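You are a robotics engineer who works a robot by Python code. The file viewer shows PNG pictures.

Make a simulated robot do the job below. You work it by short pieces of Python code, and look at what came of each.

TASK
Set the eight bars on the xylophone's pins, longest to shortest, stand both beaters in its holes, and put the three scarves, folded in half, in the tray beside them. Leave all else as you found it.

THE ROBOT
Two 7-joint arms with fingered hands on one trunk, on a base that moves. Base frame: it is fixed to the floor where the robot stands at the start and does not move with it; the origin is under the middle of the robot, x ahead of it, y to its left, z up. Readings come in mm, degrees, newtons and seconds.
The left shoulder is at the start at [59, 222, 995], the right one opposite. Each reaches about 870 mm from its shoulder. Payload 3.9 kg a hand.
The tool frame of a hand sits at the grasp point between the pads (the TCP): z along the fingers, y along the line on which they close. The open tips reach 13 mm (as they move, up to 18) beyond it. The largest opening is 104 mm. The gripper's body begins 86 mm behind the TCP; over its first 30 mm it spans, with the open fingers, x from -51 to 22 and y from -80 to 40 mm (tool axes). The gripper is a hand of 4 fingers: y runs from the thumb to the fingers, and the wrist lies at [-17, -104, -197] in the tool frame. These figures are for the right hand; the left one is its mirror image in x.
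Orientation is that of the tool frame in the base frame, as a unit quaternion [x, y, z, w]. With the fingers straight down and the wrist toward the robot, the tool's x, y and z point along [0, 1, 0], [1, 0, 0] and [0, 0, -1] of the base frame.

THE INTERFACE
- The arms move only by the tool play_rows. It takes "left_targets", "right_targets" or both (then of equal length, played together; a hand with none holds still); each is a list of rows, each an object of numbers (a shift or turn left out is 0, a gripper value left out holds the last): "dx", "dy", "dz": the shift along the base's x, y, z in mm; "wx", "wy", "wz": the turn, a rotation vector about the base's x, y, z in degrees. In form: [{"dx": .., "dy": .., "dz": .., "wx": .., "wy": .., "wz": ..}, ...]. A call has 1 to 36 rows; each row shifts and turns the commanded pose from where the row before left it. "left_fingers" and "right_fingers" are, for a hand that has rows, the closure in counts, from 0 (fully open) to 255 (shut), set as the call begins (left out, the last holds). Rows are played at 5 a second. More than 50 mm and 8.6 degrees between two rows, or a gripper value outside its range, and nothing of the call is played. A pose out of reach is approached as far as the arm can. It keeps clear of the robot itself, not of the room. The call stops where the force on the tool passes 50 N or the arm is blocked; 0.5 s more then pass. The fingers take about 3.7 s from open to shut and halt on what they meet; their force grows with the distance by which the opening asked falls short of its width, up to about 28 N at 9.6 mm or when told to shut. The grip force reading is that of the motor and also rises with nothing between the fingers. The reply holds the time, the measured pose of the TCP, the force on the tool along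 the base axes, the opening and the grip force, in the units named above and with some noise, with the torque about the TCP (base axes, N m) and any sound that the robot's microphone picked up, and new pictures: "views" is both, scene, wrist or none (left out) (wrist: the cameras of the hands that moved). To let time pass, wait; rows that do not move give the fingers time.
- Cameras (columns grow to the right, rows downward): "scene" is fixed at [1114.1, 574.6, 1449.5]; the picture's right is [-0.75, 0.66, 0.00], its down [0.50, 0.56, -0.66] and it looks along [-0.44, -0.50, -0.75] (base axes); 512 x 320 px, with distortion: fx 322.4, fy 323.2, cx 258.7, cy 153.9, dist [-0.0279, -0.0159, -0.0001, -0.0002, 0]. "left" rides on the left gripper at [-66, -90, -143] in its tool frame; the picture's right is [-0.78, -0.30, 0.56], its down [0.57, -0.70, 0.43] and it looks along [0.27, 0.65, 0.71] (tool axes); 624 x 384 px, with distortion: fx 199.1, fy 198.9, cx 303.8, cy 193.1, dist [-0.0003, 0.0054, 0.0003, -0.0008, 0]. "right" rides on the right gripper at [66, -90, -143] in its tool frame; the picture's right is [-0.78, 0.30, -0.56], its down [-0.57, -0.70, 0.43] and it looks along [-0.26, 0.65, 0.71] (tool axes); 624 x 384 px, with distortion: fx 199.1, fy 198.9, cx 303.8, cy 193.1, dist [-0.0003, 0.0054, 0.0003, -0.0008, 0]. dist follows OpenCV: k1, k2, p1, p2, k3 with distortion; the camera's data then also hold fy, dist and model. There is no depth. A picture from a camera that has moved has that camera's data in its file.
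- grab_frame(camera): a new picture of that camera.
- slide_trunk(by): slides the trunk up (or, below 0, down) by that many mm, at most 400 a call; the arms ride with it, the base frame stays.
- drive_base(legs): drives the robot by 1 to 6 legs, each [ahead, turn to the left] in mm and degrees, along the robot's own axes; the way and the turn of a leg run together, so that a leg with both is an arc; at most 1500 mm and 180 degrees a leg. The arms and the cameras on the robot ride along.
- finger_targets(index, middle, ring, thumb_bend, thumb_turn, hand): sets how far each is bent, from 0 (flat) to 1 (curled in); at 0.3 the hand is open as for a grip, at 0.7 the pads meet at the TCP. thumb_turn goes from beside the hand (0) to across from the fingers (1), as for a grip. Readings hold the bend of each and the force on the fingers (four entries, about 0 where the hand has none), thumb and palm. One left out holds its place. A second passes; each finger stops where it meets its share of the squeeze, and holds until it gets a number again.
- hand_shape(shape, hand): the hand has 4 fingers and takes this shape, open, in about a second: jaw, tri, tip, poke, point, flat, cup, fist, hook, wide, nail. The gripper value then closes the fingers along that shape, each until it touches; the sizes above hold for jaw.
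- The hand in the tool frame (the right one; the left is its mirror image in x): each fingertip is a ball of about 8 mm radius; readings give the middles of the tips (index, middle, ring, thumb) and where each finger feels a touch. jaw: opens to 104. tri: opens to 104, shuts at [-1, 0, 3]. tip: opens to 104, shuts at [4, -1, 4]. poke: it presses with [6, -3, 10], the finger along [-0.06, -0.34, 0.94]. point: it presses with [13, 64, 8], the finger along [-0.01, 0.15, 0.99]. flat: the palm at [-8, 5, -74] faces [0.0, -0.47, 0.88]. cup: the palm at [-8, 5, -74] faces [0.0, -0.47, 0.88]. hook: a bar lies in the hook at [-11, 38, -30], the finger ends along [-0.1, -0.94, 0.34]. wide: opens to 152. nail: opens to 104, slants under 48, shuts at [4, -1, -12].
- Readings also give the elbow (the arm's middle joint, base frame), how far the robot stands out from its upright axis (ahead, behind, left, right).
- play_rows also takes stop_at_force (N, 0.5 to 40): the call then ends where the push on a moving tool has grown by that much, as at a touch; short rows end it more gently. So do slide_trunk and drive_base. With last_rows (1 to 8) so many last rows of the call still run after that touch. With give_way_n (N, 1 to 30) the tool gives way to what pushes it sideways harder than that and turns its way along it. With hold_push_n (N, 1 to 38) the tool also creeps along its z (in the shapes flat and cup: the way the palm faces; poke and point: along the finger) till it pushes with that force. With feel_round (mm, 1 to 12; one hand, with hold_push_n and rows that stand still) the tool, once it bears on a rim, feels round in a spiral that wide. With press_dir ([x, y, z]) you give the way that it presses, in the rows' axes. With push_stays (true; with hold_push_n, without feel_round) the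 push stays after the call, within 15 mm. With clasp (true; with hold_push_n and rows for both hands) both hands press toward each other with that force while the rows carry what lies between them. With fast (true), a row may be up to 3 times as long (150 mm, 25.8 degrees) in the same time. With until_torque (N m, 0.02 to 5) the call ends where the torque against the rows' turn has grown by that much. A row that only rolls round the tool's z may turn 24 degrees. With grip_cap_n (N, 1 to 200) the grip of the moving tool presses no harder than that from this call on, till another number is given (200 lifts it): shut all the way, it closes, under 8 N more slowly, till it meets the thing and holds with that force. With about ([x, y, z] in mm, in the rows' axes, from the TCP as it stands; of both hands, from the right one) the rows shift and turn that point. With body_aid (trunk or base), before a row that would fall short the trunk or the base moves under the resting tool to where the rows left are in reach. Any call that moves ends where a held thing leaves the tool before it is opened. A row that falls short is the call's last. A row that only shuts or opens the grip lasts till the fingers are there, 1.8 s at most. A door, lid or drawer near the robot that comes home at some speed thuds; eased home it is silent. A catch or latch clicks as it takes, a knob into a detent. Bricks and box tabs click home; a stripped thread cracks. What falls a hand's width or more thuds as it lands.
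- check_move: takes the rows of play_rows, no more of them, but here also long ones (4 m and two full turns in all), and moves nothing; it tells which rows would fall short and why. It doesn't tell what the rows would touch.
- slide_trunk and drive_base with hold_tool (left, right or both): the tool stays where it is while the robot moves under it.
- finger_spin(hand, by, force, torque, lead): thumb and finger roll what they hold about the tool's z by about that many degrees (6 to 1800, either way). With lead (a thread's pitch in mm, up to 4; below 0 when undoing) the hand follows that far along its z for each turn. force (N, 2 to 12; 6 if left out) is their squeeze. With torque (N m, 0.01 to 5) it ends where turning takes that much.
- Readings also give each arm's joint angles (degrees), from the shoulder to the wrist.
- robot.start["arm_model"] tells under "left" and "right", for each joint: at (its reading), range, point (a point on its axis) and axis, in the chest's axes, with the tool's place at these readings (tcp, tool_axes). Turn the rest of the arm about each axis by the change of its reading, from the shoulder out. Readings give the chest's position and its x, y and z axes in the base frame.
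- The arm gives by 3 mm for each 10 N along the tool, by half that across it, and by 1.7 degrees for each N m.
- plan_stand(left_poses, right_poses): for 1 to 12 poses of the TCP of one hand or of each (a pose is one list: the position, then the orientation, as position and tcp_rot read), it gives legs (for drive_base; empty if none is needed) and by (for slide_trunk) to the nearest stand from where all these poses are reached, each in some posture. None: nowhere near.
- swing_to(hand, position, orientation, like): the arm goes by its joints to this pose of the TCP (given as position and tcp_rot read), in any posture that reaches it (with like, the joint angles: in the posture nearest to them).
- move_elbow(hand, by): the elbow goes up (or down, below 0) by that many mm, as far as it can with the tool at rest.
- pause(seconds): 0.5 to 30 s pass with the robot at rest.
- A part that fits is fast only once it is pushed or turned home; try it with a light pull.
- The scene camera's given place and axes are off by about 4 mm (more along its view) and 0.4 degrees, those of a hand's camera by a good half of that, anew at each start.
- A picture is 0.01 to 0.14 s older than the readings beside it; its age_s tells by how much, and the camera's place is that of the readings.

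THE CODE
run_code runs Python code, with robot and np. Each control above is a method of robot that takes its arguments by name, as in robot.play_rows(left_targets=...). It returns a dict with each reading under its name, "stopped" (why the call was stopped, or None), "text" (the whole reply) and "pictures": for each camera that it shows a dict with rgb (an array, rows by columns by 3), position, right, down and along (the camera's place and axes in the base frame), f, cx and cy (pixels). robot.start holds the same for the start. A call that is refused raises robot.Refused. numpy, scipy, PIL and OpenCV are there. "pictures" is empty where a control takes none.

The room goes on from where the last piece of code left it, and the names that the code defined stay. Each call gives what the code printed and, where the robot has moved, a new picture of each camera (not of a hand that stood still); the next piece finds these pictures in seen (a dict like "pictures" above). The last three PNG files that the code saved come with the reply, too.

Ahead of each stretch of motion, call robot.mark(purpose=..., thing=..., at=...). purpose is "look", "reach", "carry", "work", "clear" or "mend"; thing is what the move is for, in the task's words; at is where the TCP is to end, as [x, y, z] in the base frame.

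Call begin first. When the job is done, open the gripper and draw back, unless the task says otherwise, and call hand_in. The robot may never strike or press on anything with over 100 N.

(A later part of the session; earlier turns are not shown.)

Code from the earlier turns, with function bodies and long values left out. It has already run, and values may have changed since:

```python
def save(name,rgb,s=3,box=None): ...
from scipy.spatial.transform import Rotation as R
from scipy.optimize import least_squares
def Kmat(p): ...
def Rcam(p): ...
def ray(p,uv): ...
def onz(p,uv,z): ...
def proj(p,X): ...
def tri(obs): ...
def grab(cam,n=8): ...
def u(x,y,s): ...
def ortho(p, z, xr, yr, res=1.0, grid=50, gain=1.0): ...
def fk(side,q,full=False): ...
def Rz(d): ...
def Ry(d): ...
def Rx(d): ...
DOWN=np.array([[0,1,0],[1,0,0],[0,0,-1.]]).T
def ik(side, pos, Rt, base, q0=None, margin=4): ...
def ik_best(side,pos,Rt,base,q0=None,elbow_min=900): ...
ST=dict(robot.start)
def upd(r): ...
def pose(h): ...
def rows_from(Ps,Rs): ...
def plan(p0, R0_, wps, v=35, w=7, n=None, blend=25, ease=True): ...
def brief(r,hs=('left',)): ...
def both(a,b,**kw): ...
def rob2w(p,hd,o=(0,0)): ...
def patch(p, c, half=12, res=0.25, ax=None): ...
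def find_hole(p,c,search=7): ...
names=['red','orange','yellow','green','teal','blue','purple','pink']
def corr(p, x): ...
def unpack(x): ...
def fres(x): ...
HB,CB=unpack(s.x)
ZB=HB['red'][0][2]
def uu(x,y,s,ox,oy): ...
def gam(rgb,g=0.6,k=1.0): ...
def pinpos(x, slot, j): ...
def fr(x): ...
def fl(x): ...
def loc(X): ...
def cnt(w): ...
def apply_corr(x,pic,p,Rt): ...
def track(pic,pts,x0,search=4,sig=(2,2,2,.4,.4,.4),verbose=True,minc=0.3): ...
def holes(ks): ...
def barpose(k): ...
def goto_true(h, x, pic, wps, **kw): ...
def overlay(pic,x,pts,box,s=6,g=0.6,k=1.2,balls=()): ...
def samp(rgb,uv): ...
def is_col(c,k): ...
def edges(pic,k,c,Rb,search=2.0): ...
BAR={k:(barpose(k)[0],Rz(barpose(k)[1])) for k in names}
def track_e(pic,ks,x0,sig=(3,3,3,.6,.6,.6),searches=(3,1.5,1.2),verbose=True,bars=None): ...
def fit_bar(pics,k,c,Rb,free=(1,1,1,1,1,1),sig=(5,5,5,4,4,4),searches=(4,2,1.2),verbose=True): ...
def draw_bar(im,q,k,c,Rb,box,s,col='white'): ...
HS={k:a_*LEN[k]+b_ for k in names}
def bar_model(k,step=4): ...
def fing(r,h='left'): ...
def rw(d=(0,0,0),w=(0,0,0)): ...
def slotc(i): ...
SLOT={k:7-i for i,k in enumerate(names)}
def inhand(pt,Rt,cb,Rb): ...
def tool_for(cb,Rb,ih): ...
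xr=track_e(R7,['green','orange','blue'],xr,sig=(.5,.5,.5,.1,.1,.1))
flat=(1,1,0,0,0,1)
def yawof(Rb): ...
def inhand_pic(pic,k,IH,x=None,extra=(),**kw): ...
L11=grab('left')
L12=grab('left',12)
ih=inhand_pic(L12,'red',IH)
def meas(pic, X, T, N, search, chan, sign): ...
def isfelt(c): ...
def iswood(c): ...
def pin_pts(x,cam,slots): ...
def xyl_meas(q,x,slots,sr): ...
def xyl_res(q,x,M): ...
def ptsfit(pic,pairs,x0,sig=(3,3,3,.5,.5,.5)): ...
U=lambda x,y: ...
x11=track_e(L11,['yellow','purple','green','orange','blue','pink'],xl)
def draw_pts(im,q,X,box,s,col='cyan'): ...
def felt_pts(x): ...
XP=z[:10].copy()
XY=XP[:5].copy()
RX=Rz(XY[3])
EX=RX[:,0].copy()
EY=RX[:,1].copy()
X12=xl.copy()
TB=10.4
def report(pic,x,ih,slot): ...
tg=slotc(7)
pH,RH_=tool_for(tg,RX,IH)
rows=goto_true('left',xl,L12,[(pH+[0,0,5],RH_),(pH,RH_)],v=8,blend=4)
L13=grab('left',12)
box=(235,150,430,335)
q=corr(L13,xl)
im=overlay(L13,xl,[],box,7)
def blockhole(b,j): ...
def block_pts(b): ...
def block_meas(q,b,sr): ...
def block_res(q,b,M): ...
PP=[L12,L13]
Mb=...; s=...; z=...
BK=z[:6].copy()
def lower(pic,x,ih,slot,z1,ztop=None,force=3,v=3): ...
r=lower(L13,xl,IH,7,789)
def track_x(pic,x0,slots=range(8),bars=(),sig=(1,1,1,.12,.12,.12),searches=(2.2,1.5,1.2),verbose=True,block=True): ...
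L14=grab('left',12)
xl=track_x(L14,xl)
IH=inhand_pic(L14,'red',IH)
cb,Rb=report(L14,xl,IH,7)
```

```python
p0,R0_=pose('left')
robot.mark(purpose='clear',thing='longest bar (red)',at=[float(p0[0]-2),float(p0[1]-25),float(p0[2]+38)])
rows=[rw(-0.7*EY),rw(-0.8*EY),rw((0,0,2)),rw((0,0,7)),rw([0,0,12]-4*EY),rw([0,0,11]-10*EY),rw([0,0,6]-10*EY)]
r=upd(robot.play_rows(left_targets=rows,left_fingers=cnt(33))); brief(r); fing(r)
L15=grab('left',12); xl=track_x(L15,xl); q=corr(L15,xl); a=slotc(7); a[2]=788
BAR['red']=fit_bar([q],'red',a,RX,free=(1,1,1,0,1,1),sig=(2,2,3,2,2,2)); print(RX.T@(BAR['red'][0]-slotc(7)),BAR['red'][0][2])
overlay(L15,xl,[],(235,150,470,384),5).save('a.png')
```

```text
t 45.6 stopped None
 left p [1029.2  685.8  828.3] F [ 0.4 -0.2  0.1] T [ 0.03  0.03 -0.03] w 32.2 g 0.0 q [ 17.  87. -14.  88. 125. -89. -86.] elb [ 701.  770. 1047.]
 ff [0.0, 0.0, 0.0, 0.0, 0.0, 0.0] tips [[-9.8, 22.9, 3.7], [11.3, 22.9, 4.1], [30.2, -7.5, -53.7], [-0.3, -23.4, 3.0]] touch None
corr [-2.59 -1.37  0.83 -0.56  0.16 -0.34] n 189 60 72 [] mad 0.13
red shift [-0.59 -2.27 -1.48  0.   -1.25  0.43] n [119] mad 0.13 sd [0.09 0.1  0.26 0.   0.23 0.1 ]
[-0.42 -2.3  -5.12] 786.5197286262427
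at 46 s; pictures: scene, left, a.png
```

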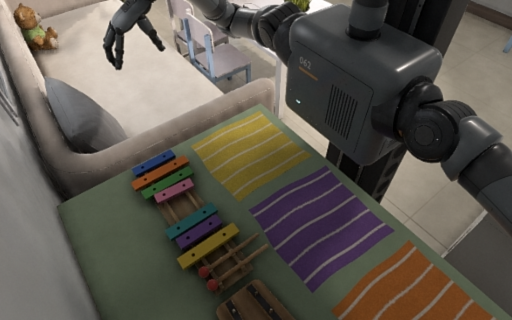

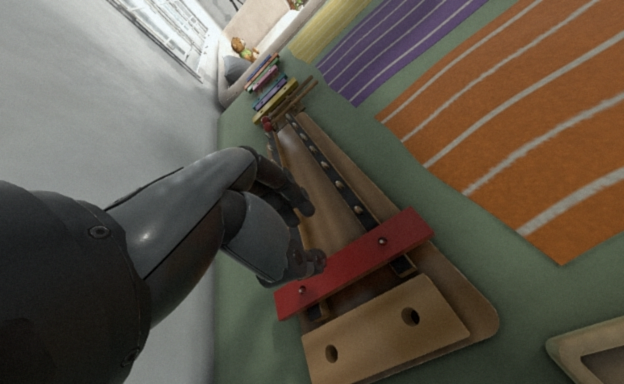

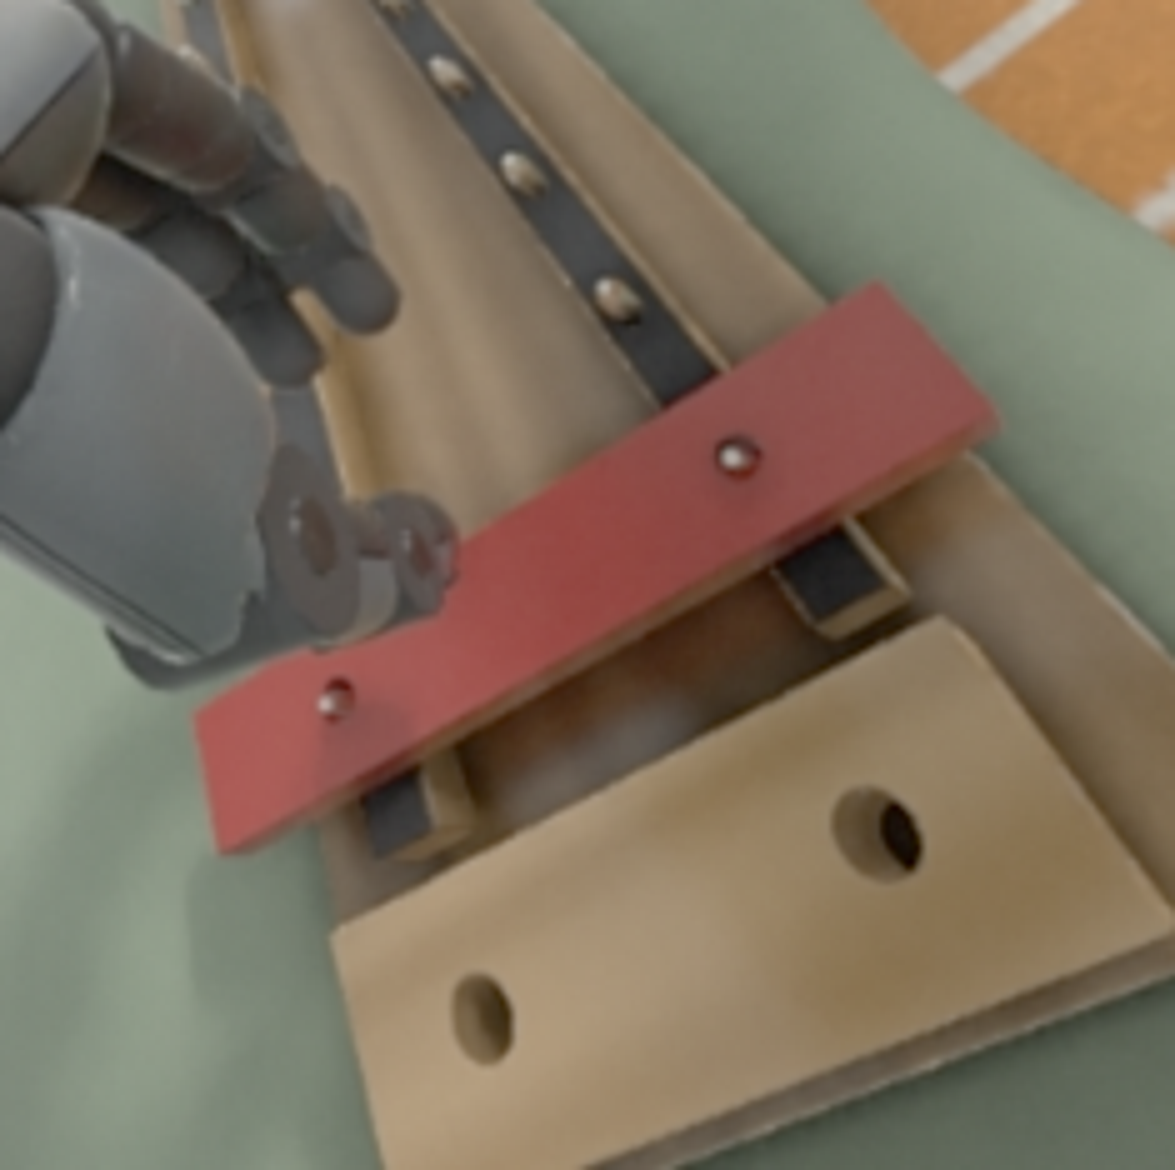

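```python
XXYL=xl.copy(); XRACK=np.array([-2.43,-1.72,2.99,0.06,0.29,-0.41])
BAR['red']=fit_bar([q],'red',a,RX,free=flat,sig=(2,2,3,2,2,2))
BAR['teal']=fit_bar([corr(L11,x11)],'teal',[977,175,ZB],Rz(-4),free=flat); print(BAR['teal'][0],yawof(BAR['teal'][1]))
def told_for(p,Rt,x):
    # told pose that gives this camera-measured pose, for a correction x
    D=R.from_rotvec(np.radians(x[3:6])).as_matrix(); Rtold=D.T@Rt; m=np.array([-66,-90,-143.])
    return p+Rt@m-x[:3]-Rtold@m,Rtold
def side_G(Rb,roll): return R.from_rotvec(np.radians(-roll)*Rb[:,0]).as_matrix()@Rz(-90+yawof(Rb))@DOWN
k='orange'; c,Rb=BAR[k]; G=side_G(Rb,1.5)
robot.mark(purpose='reach',thing='second longest bar (orange)',at=[float(c[0]),float(c[1]),769.])
pg,Rg=told_for(c+[0,0,22],G,XRACK)
rows=plan(*pose('left'),[(pg+[5,70,22],Rg),(pg,Rg)],v=42,blend=30)
print(robot.check_move(left_targets=rows)['text'][:200])
r=upd(robot.play_rows(left_targets=rows,left_fingers=189)); brief(r); fing(r)
L16=grab('left'); R16=grab('right'); xl=track_e(L16,['orange','green','blue','pink','teal'],XRACK); pt,Rt=apply_corr(xl,L16,*pose('left')); print(G.T@(pt-c),np.degrees(R.from_matrix(Rt@G.T).as_rotvec()))
box=(230,100,480,384); im=overlay(L16,xl,[],box,4)
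for kk_ in ['orange','green','blue','pink','teal']: draw_bar(im,corr(L16,xl),kk_,*BAR[kk_],box,4)
im.save('a.png')
```

```text
red shift [-0.22 -1.79 -0.    0.   -0.   -0.03] n [119] mad 0.20 sd [0.06 0.04 0.   0.   0.   0.06]
teal shift [ 0.52  1.8  -0.   -0.    0.    0.11] n [42] mad 0.06 sd [0.11 0.47 0.   0.   0.   0.6 ]
[977.52 176.8  768.31] -3.892633506427615
every row is in reach
left fingertips at the last pose, as now bent (base frame): [[952.0, -23.0, 785.0], [971.0, -24.0, 785.0], [992.0, 6.0, 842.0], [964.0, 23.0, 785.0]]
t 49.9 stopped None
 left p [961.5  -1.1 787.7] F [0.5 0.  0.4] T [ 0.01  0.05 -0.05] w 26.7 g 0.0 q [ 65.  12. -64.  90.  67. -60.  -5.] elb [890. 446. 948.]
 ff [0.0, 0.0, 0.1, 0.0, 0.0, 0.1] tips [[-9.3, 20.7, 4.0], [10.8, 20.6, 3.3], [30.2, -7.5, -53.7], [-0.9, -21.8, 2.6]] touch None
corr [-4.07 -2.59  3.16  0.53  0.18 -0.31] n 328 mad 0.22
[ -1.61   0.51 -21.45] [ 0.3  -0.09  0.06]
at 50 s; pictures: scene, left, a.png
```

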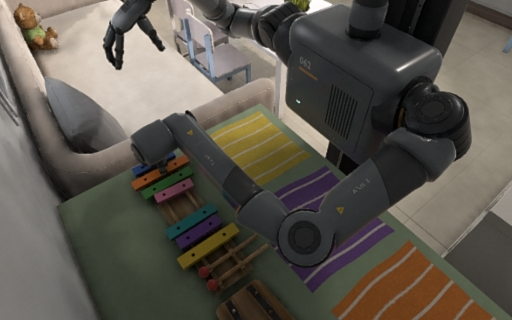

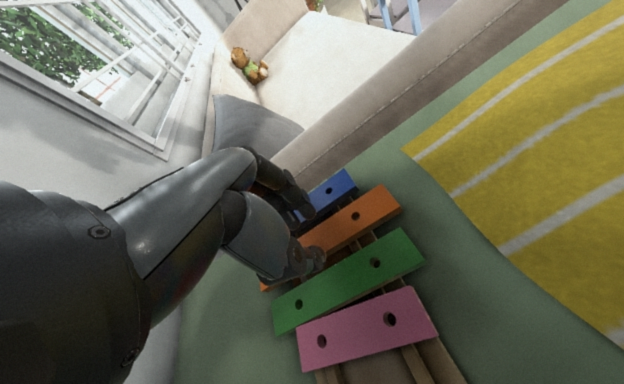

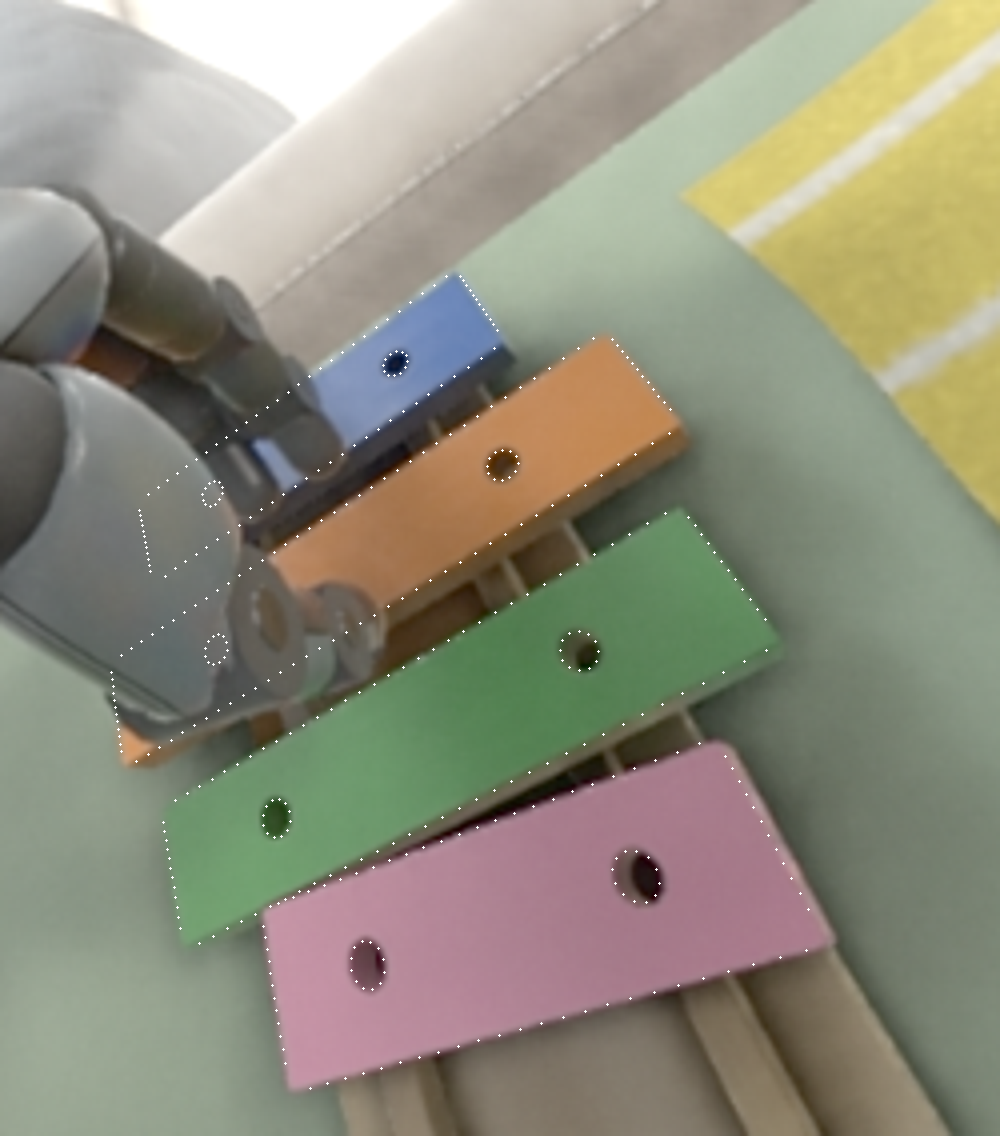

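```python
tgt=c+G@[0,0.4,0]; tgt[2]=c[2]+7.4
rows=goto_true('left',xl,L16,[(tgt+[0,0,4],G),(tgt,G)],v=6,blend=0)
r=upd(robot.play_rows(left_targets=rows,stop_at_force=5)); brief(r); fing(r)
r=upd(robot.play_rows(left_targets=[rw(),rw((0,0,-.5)),rw((0,0,-1.8)),rw((0,0,-1.8))],left_fingers=173,stop_at_force=6)); brief(r); fing(r)
def where(ks,c,G,x=None):
    global xl
    pic=grab('left'); xl=track_e(pic,ks,xl if x is None else x,sig=(1,1,1,.12,.12,.12)); pt,Rt=apply_corr(xl,pic,*pose('left')); G0=Rz(yawof(G))@np.diag([1,-1,-1.])
    print(' tcp rel bar',G0.T@(pt-c),'tips',[(G0.T@(pt+Rt@np.array(t)-c)).round(1).tolist() for i,t in enumerate(ST['left_fingertips']) if i!=2]); return pic
L17=where(['orange'],c,G); overlay(L17,xl,[],(230,130,480,384),4).save('a.png')
```

```text
t 51.4 stopped None
 left p [963.2  -1.1 774.2] F [ 0.1 -0.1  0.8] T [0.01 0.01 0.  ] w 26.8 g 0.1 q [ 64.  12. -65.  89.  67. -58.  -7.] elb [887. 446. 941.]
 ff [0.1, 0.0, 0.0, 0.0, 0.6, 0.0] tips [[-9.3, 20.7, 4.0], [10.8, 20.6, 3.3], [30.2, -7.5, -53.7], [-0.9, -21.8, 2.6]] touch [None, None, None, [-3.4, -26.9, 7.2]]
t 52.6 stopped None
 left p [963.6  -1.6 771.4] F [0.3 0.5 3.1] T [-0.02  0.01 -0.03] w 34.0 g 0.0 q [ 63.  12. -65.  89.  67. -58.  -7.] elb [887. 446. 940.]
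 ff [0.7, 1.9, 0.1, 0.1, 0.2, 0.1] tips [[-9.5, 25.5, 4.0], [10.8, 23.8, 2.8], [30.2, -7.5, -53.7], [-0.2, -24.9, 2.5]] touch [[-4.5, 31.8, 6.6], [11.6, 31.0, 7.3], None, None]
corr [-3.51  1.    1.98 -0.65  0.37 -0.25] n 80 mad 0.07
 tcp rel bar [ 0.65 -0.49 -5.82] tips [[-8.8, 25.2, -3.1], [11.5, 23.4, -4.2], [0.3, -25.2, -2.1]]
at 53 s; pictures: scene, left, a.png
```

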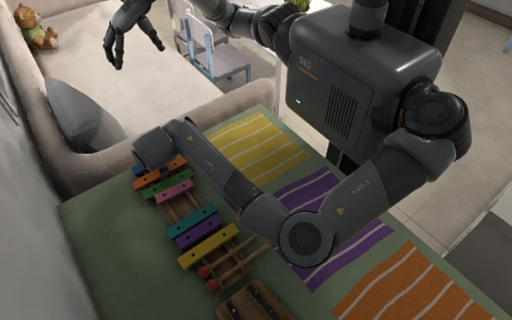

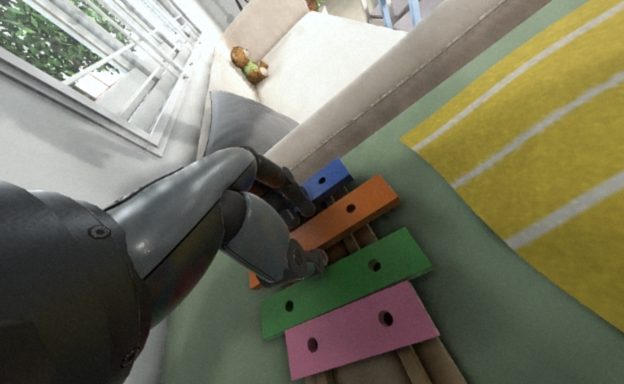

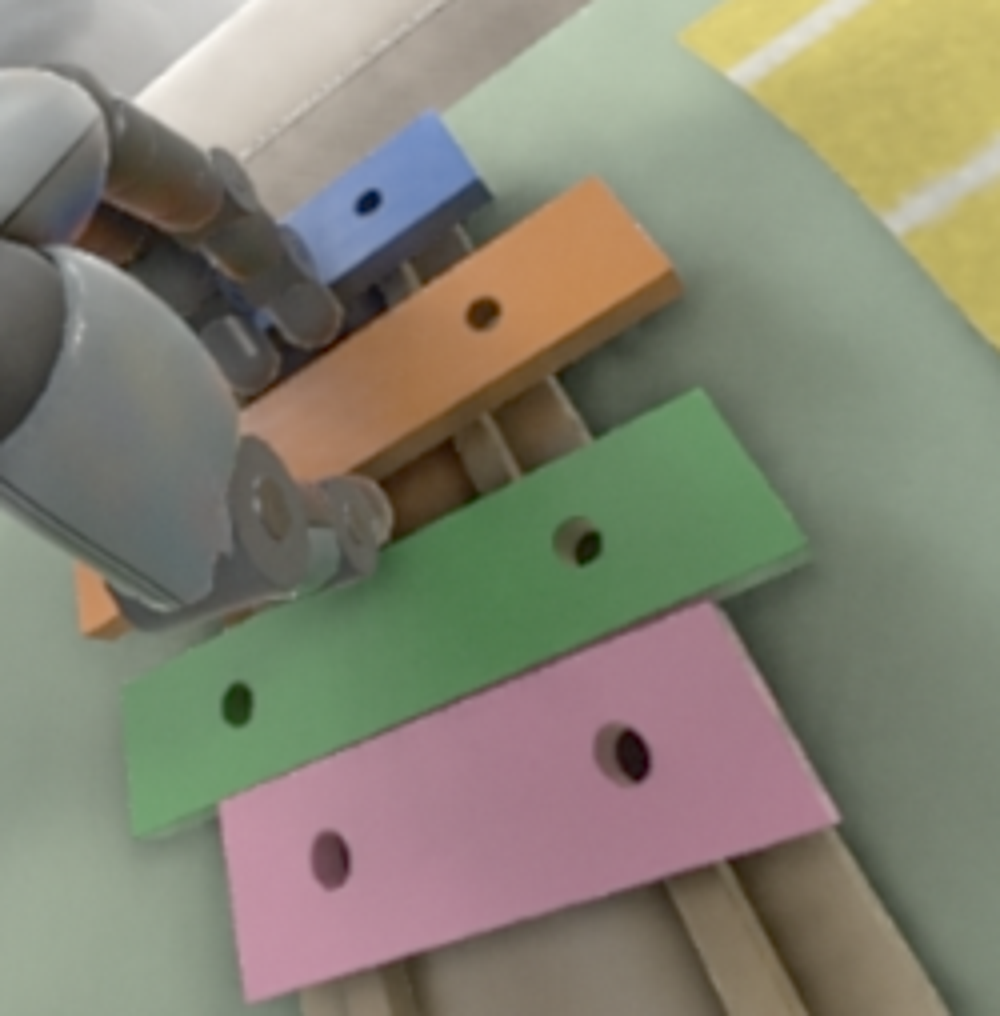

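```python
ey=Rb[:,1]
r=upd(robot.play_rows(left_targets=[rw(-1.5*ey),rw(-1.5*ey),rw((0,0,-1.2)),rw((0,0,-1.2))],left_fingers=159,stop_at_force=5)); brief(r); fing(r)
xl=np.array([-3.7,-1.5,2.8,0.2,0.25,-0.35]); L17=where(['orange'],c,G); overlay(L17,xl,[],(230,130,480,384),4).save('a.png')
```

```text
t 53.7 stopped None
 left p [962.8  -4.6 768.1] F [0.1 0.  1.2] T [ 0.02 -0.01  0.  ] w 40.0 g 0.1 q [ 63.  11. -65.  88.  67. -58.  -7.] elb [886. 443. 939.]
 ff [0.0, 0.2, 0.0, 0.0, 0.4, 0.0] tips [[-8.9, 26.6, 3.9], [11.3, 29.4, 3.9], [30.2, -7.5, -53.7], [0.1, -28.6, 2.1]] touch [None, None, None, [0.2, -38.7, 0.9]]
corr [-3.2   0.94  2.66 -0.52  0.49 -0.29] n 83 mad 0.06
 tcp rel bar [-0.02  2.35 -2.85] tips [[-8.9, 29.1, -0.2], [11.3, 31.9, -0.2], [0.0, -26.1, 0.6]]
at 54 s; pictures: scene, left, a.png
```

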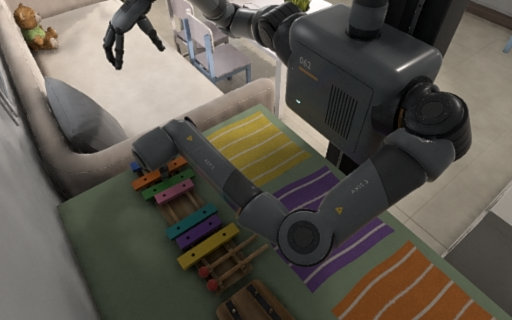

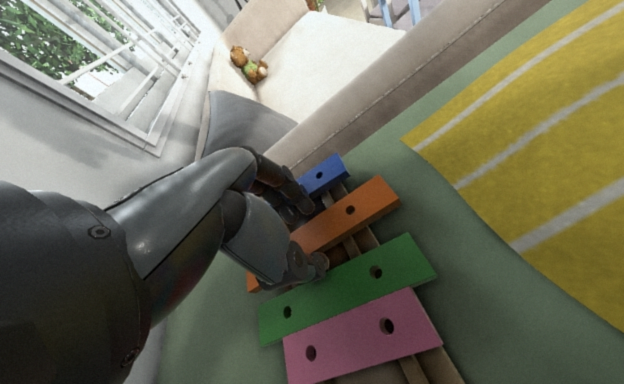

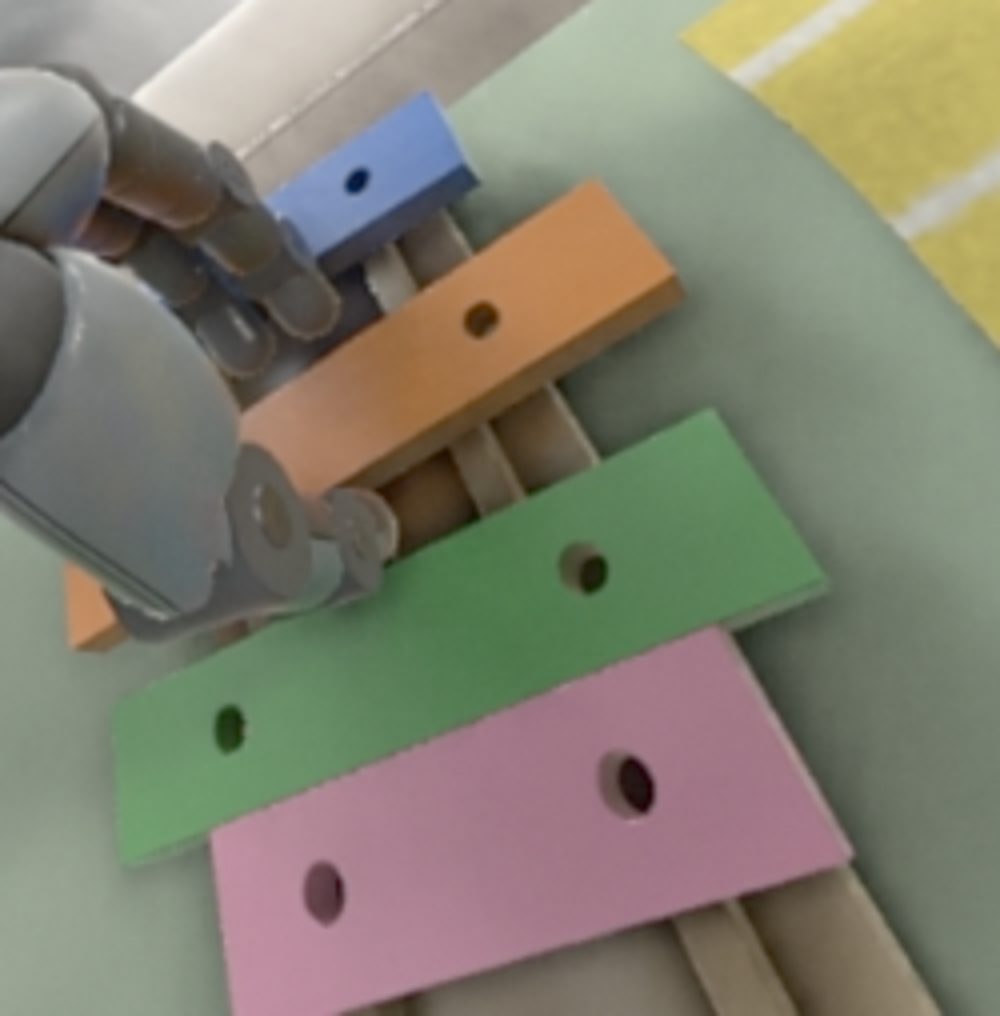

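```python
r=upd(robot.play_rows(left_targets=[rw(0.8*ey),rw(0.8*ey+[0,0,-1.0]),rw((0,0,-1.4))],left_fingers=179,stop_at_force=4)); brief(r); fing(r)
r=upd(robot.play_rows(left_targets=[rw(),rw()],left_fingers=255,grip_cap_n=6)); brief(r); fing(r)
L18=grab('left'); R18=grab('right')
IH=inhand_pic(L18,'orange',(np.array([0,-.5,1.]),G.T@Rb))
overlay(L18,xl,[],(230,130,480,384),4).save('a.png')
```

```text
t 55.0 stopped None
 left p [963.7  -2.6 765. ] F [0.2 0.1 1. ] T [ 0.01  0.   -0.03] w 30.7 g 0.1 q [ 63.  11. -66.  88.  67. -58.  -7.] elb [885. 444. 938.]
 ff [0.1, 0.1, 0.0, 0.0, 0.0, 0.0] tips [[-9.2, 23.2, 3.7], [10.7, 22.4, 4.2], [30.2, -7.5, -53.7], [0.0, -24.1, 2.9]] touch None
t 56.3 stopped None
 left p [963.7  -2.6 765.1] F [0.  0.2 0.8] T [ 0.02 -0.02 -0.02] w 23.7 g 6.0 q [ 63.  11. -66.  88.  67. -58.  -7.] elb [885. 444. 938.]
 ff [3.1, 3.4, 0.0, 0.1, 6.4, 0.0] tips [[-8.8, 19.9, 3.9], [11.0, 18.8, 3.9], [29.7, -7.4, -59.7], [-0.3, -21.5, 3.2]] touch [[-9.6, 14.1, 3.7], [11.0, 13.5, 4.2], None, [0.3, -15.9, 2.9]]
 in hand [-0.72  0.28 -0.43] [ 2.71  0.48 -1.49]
at 56 s; pictures: scene, left, a.png
```

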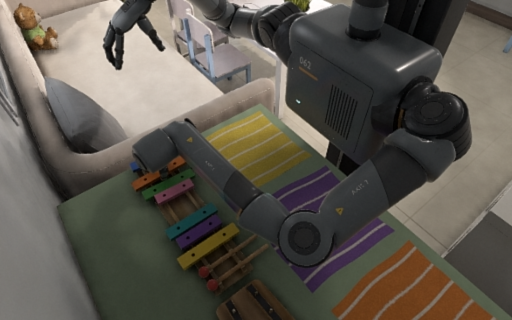

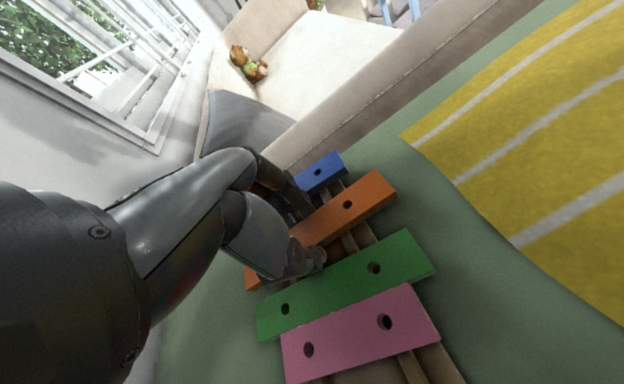

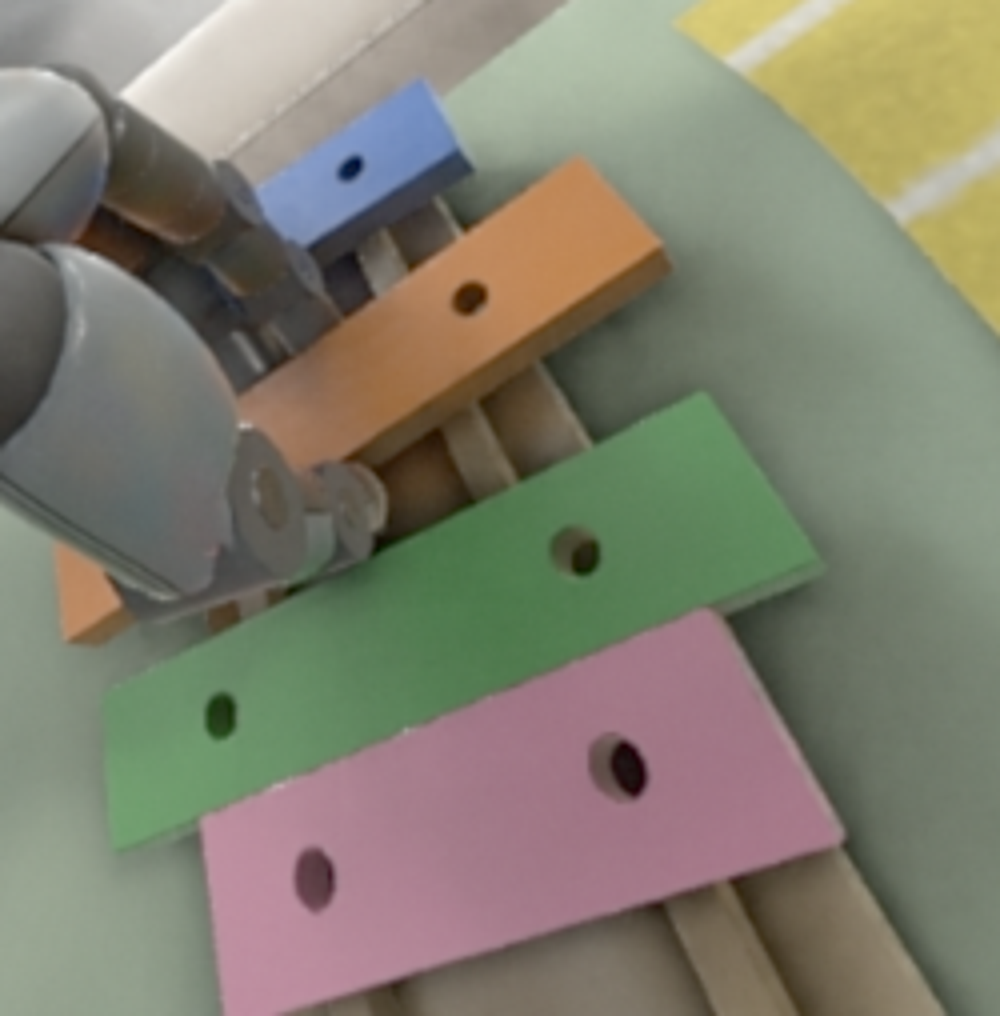

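```python
def carry_side(k,IH,v=22,ztop=812):
    slot=SLOT[k]; tg=slotc(slot); tg[2]=ztop
    pH,RH_=told_for(*tool_for(tg,RX,IH),XXYL if slot>=5 else XXYL*(0.55+0.09*slot)+XRACK*(0.45-0.09*slot))
    p0,R0_=pose('left')
    robot.mark(purpose='carry',thing='%s bar'%k,at=[float(tg[0]),float(tg[1]),792.])
    a=p0+[0,0,8]; b=p0+[0,12,28]; m=pH.copy(); m[1]=min(370,pH[1]-25); m[0]=p0[0]+(pH[0]-p0[0])*(m[1]-p0[1])/(pH[1]-p0[1]); m[2]=pH[2]+5
    rows=[rw((0,0,2)),rw((0,0,6))]+plan(a,R0_,[(b,R0_),(m,RH_),(pH+[0,-15,4],RH_),(pH,RH_)],v=v,blend=15)
    out=None
    for i in range(0,len(rows),36):
        r=upd(robot.play_rows(left_targets=rows[i:i+36]))
        if r['stopped']: break
    print(len(rows)); brief(r); fing(r); return r
r=carry_side('orange',IH,v=25)
L19=grab('left',12); xl=track_x(L19,XXYL,bars=('red',)); IH=inhand_pic(L19,'orange',IH); cb,Rb=report(L19,xl,IH,6)
def show_x(pic,k,cb,Rb,box=(235,130,470,384),s=5):
    q=corr(pic,xl); im=overlay(pic,xl,[],box,s); draw_pts(im,q,felt_pts(XP)[0],box,s,'yellow'); draw_pts(im,q,pin_pts(XP,q['position'],range(8))[0],box,s); draw_pts(im,q,block_pts(BK)[0],box,s); draw_bar(im,q,k,cb,Rb,box,s); im.save('a.png')
show_x(L19,'orange',cb,Rb)
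```

```text
32
t 63.1 stopped None
 left p [1028.4  670.   810. ] F [ 0.1 -0.1  0.4] T [ 0.06 -0.01 -0.02] w 23.6 g 5.5 q [ 20.  85. -19.  88. 126. -87. -85.] elb [ 708.  767. 1042.]
 ff [3.1, 3.3, 0.1, 0.0, 6.5, 0.0] tips [[-9.0, 19.2, 3.9], [11.0, 18.8, 3.9], [30.6, -4.7, -64.2], [-0.3, -21.5, 3.2]] touch [[-9.0, 14.2, 4.0], [11.1, 13.4, 3.6], None, [-0.3, -15.9, 3.4]]
corr [-2.51 -1.52  1.2  -0.63  0.25 -0.35] n 154 48 45 [120] mad 0.18
 in hand [-0.58 -0.07 -0.1 ] [ 2.63  0.01 -1.46]
 hole-pin (along, across, above tip centre): near [ 0.49  0.43 10.75] far [0.47 0.03 9.53]  tilt [-0.09  0.79 -0.26] top z 812.2
at 63 s; pictures: scene, left, a.png
```

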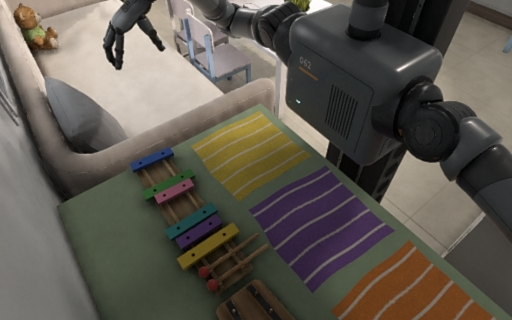

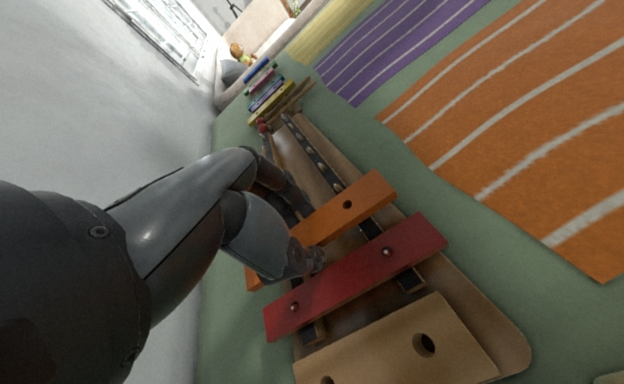

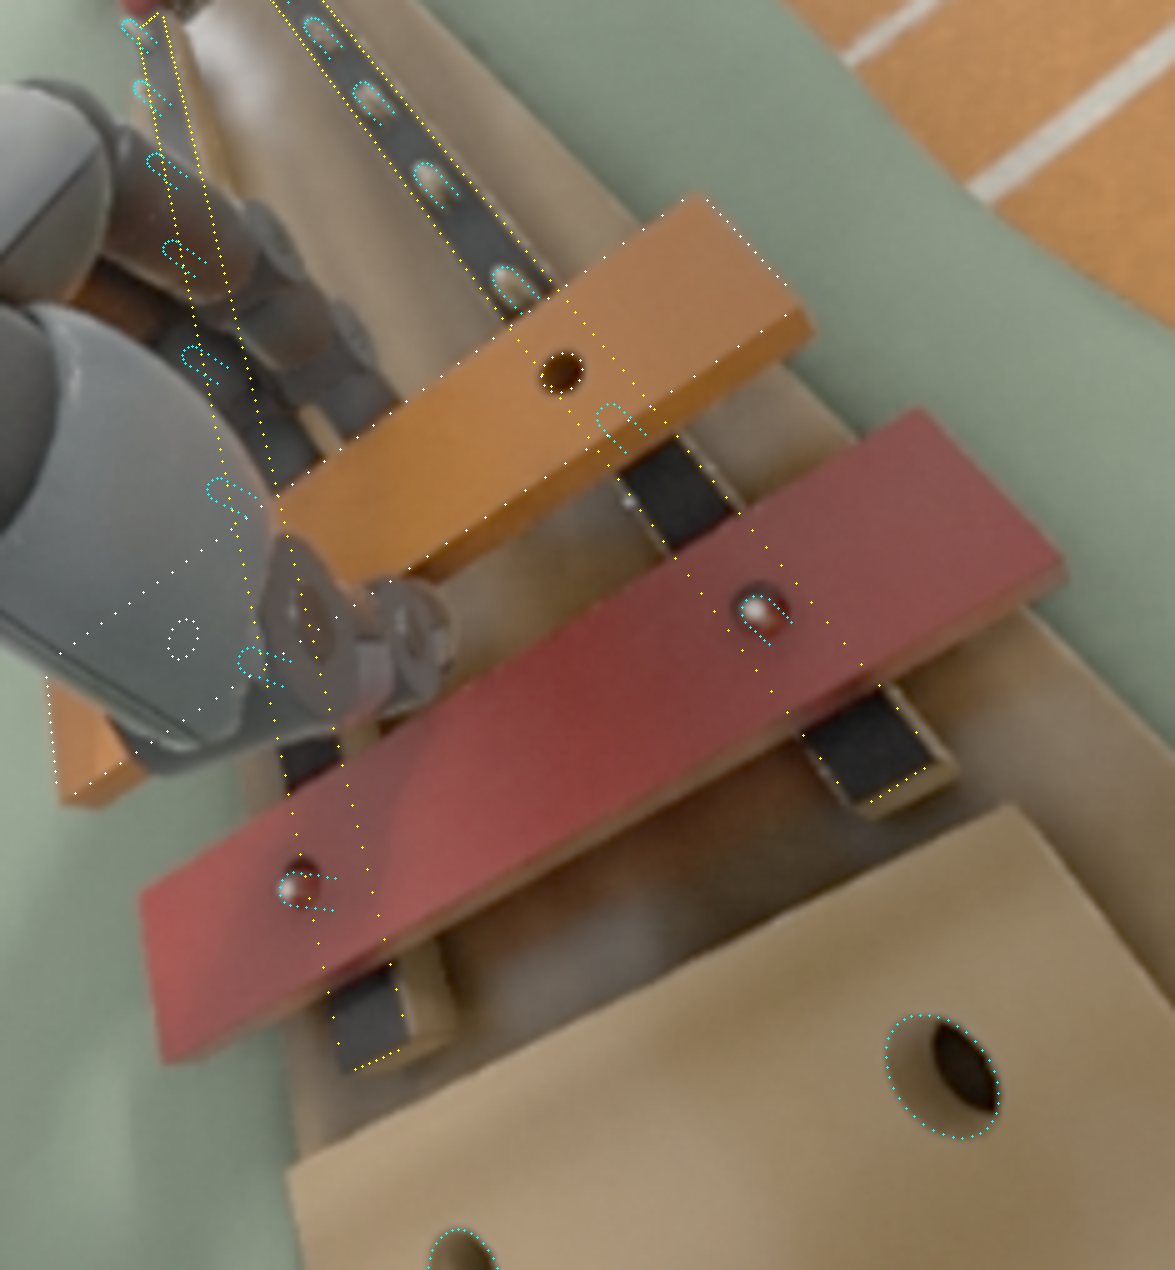

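```python
r=lower(L19,xl,IH,6,795.5,ztop=808)
L20=grab('left',10); xl=track_x(L20,xl); IH=inhand_pic(L20,'orange',IH); cb,Rb=report(L20,xl,IH,6); overlay(L20,xl,[],(235,150,470,360),5).save('a.png')
```

```text
t 65.3 stopped None
 left p [1027.8  669.7  793.7] F [ 0.3 -0.4  0.9] T [ 0.13  0.   -0.05] w 23.6 g 6.0 q [ 18.  85. -19.  89. 125. -84. -87.] elb [ 704.  768. 1037.]
 ff [3.1, 3.4, 0.0, 0.0, 6.7, 0.1] tips [[-9.6, 20.0, 4.5], [11.0, 18.8, 3.9], [30.6, -4.7, -64.2], [-0.3, -21.5, 3.2]] touch [[-9.0, 14.3, 3.9], [11.3, 13.4, 3.8], None, [-0.6, -16.0, 3.4]]
corr [-2.27 -1.13  0.35 -0.81  0.34 -0.37] n 160 54 36 [] mad 0.14
 in hand [-0.74 -0.02 -0.24] [ 2.87 -0.16 -1.38]
 hole-pin (along, across, above tip centre): near [-0.09 -0.28 -6.73] far [-0.1  -0.08 -6.59]  tilt [ 0.22 -0.09  0.13] top z 795.4
at 65 s; pictures: scene, left, a.png
```

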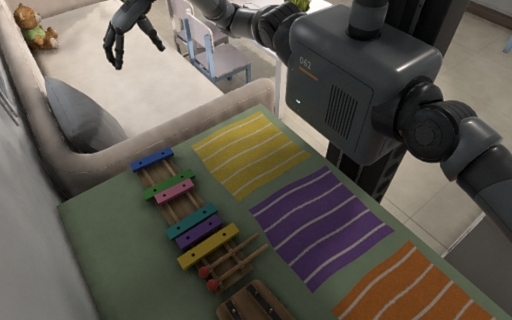

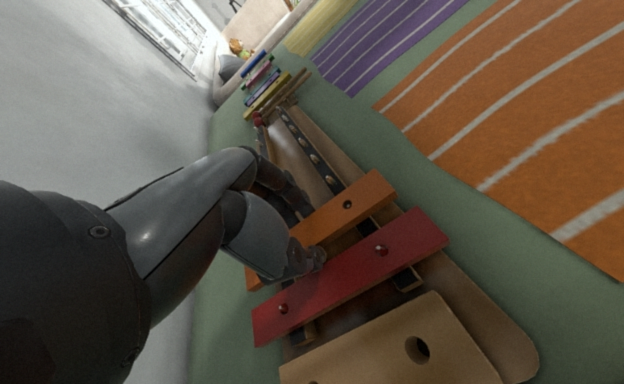

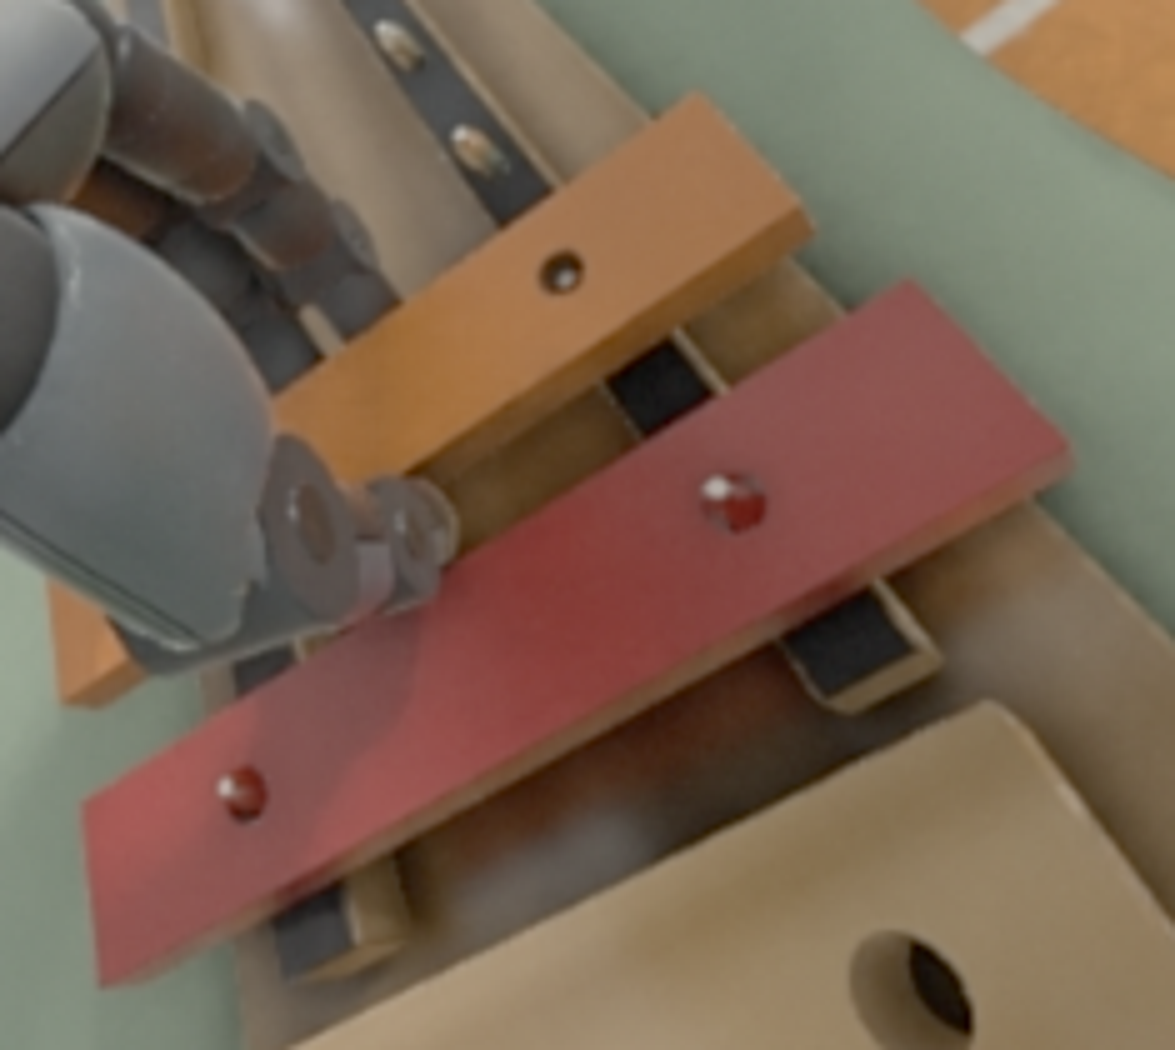

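```python
def release_side(k,w=32):
    global xl
    p0,_=pose('left'); robot.mark(purpose='clear',thing='%s bar'%k,at=[float(p0[0]-2),float(p0[1]-25),float(p0[2]+32)])
    rows=[rw(-0.8*EY+[0,0,1]),rw(-0.8*EY+[0,0,.8]),rw((0,0,2)),rw((0,0,6)),rw([0,0,10]-4*EY),rw([0,0,8]-10*EY),rw([0,0,4]-10*EY)]
    r=upd(robot.play_rows(left_targets=rows,left_fingers=cnt(w))); brief(r); fing(r)
    pic=grab('left',10); xl=track_x(pic,xl); q=corr(pic,xl); a=slotc(SLOT[k]); a[2]=787.6
    b=fit_bar([q],k,a,RX,free=(1,1,1,0,1,1),sig=(2,2,3,2,2,2)); print(RX.T@(b[0]-a))
    BAR[k]=fit_bar([q],k,a,RX,free=flat,sig=(2,2,3,2,2,2))
    overlay(pic,xl,[],(235,150,470,384),5).save('a.png'); return pic
L21=release_side('orange'); R21=grab('right'); S21=grab('scene')
xr=track_e(R21,['yellow','purple'],xr,sig=(.3,.3,.3,.05,.05,.05))
ortho(corr(S21,CB['S0']),ZB,(860,1080),(-100,360),0.35,gain=1.5,grid=10).save('b.png')
```

```text
t 67.1 stopped None
 left p [1025.7  643.8  825.8] F [ 0.3 -0.2  0.3] T [ 0.03  0.03 -0.04] w 30.8 g 0.0 q [ 18.  88. -16.  95. 127. -84. -81.] elb [ 701.  770. 1052.]
 ff [0.0, 0.0, 0.1, 0.1, 0.1, 0.1] tips [[-8.3, 23.4, 3.9], [11.6, 23.5, 4.7], [29.9, -7.1, -54.0], [0.1, -24.2, 2.8]] touch None
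corr [-1.52 -1.26  2.47 -0.39  0.45 -0.35] n 170 58 0 [] mad 0.18
orange shift [-1.23 -1.35  0.21  0.   -0.96  0.43] n [114] mad 0.07 sd [0.09 0.1  0.25 0.   0.24 0.1 ]
[-1.12 -1.44  0.21]
orange shift [-1.05 -1.43  0.    0.   -0.    0.07] n [115] mad 0.11 sd [0.07 0.03 0.   0.   0.   0.04]
corr [ 4.18 -1.87 -3.52  0.23  0.32  0.22] n 126 mad 0.09
at 67 s; pictures: scene, left, a.png, b.png
```

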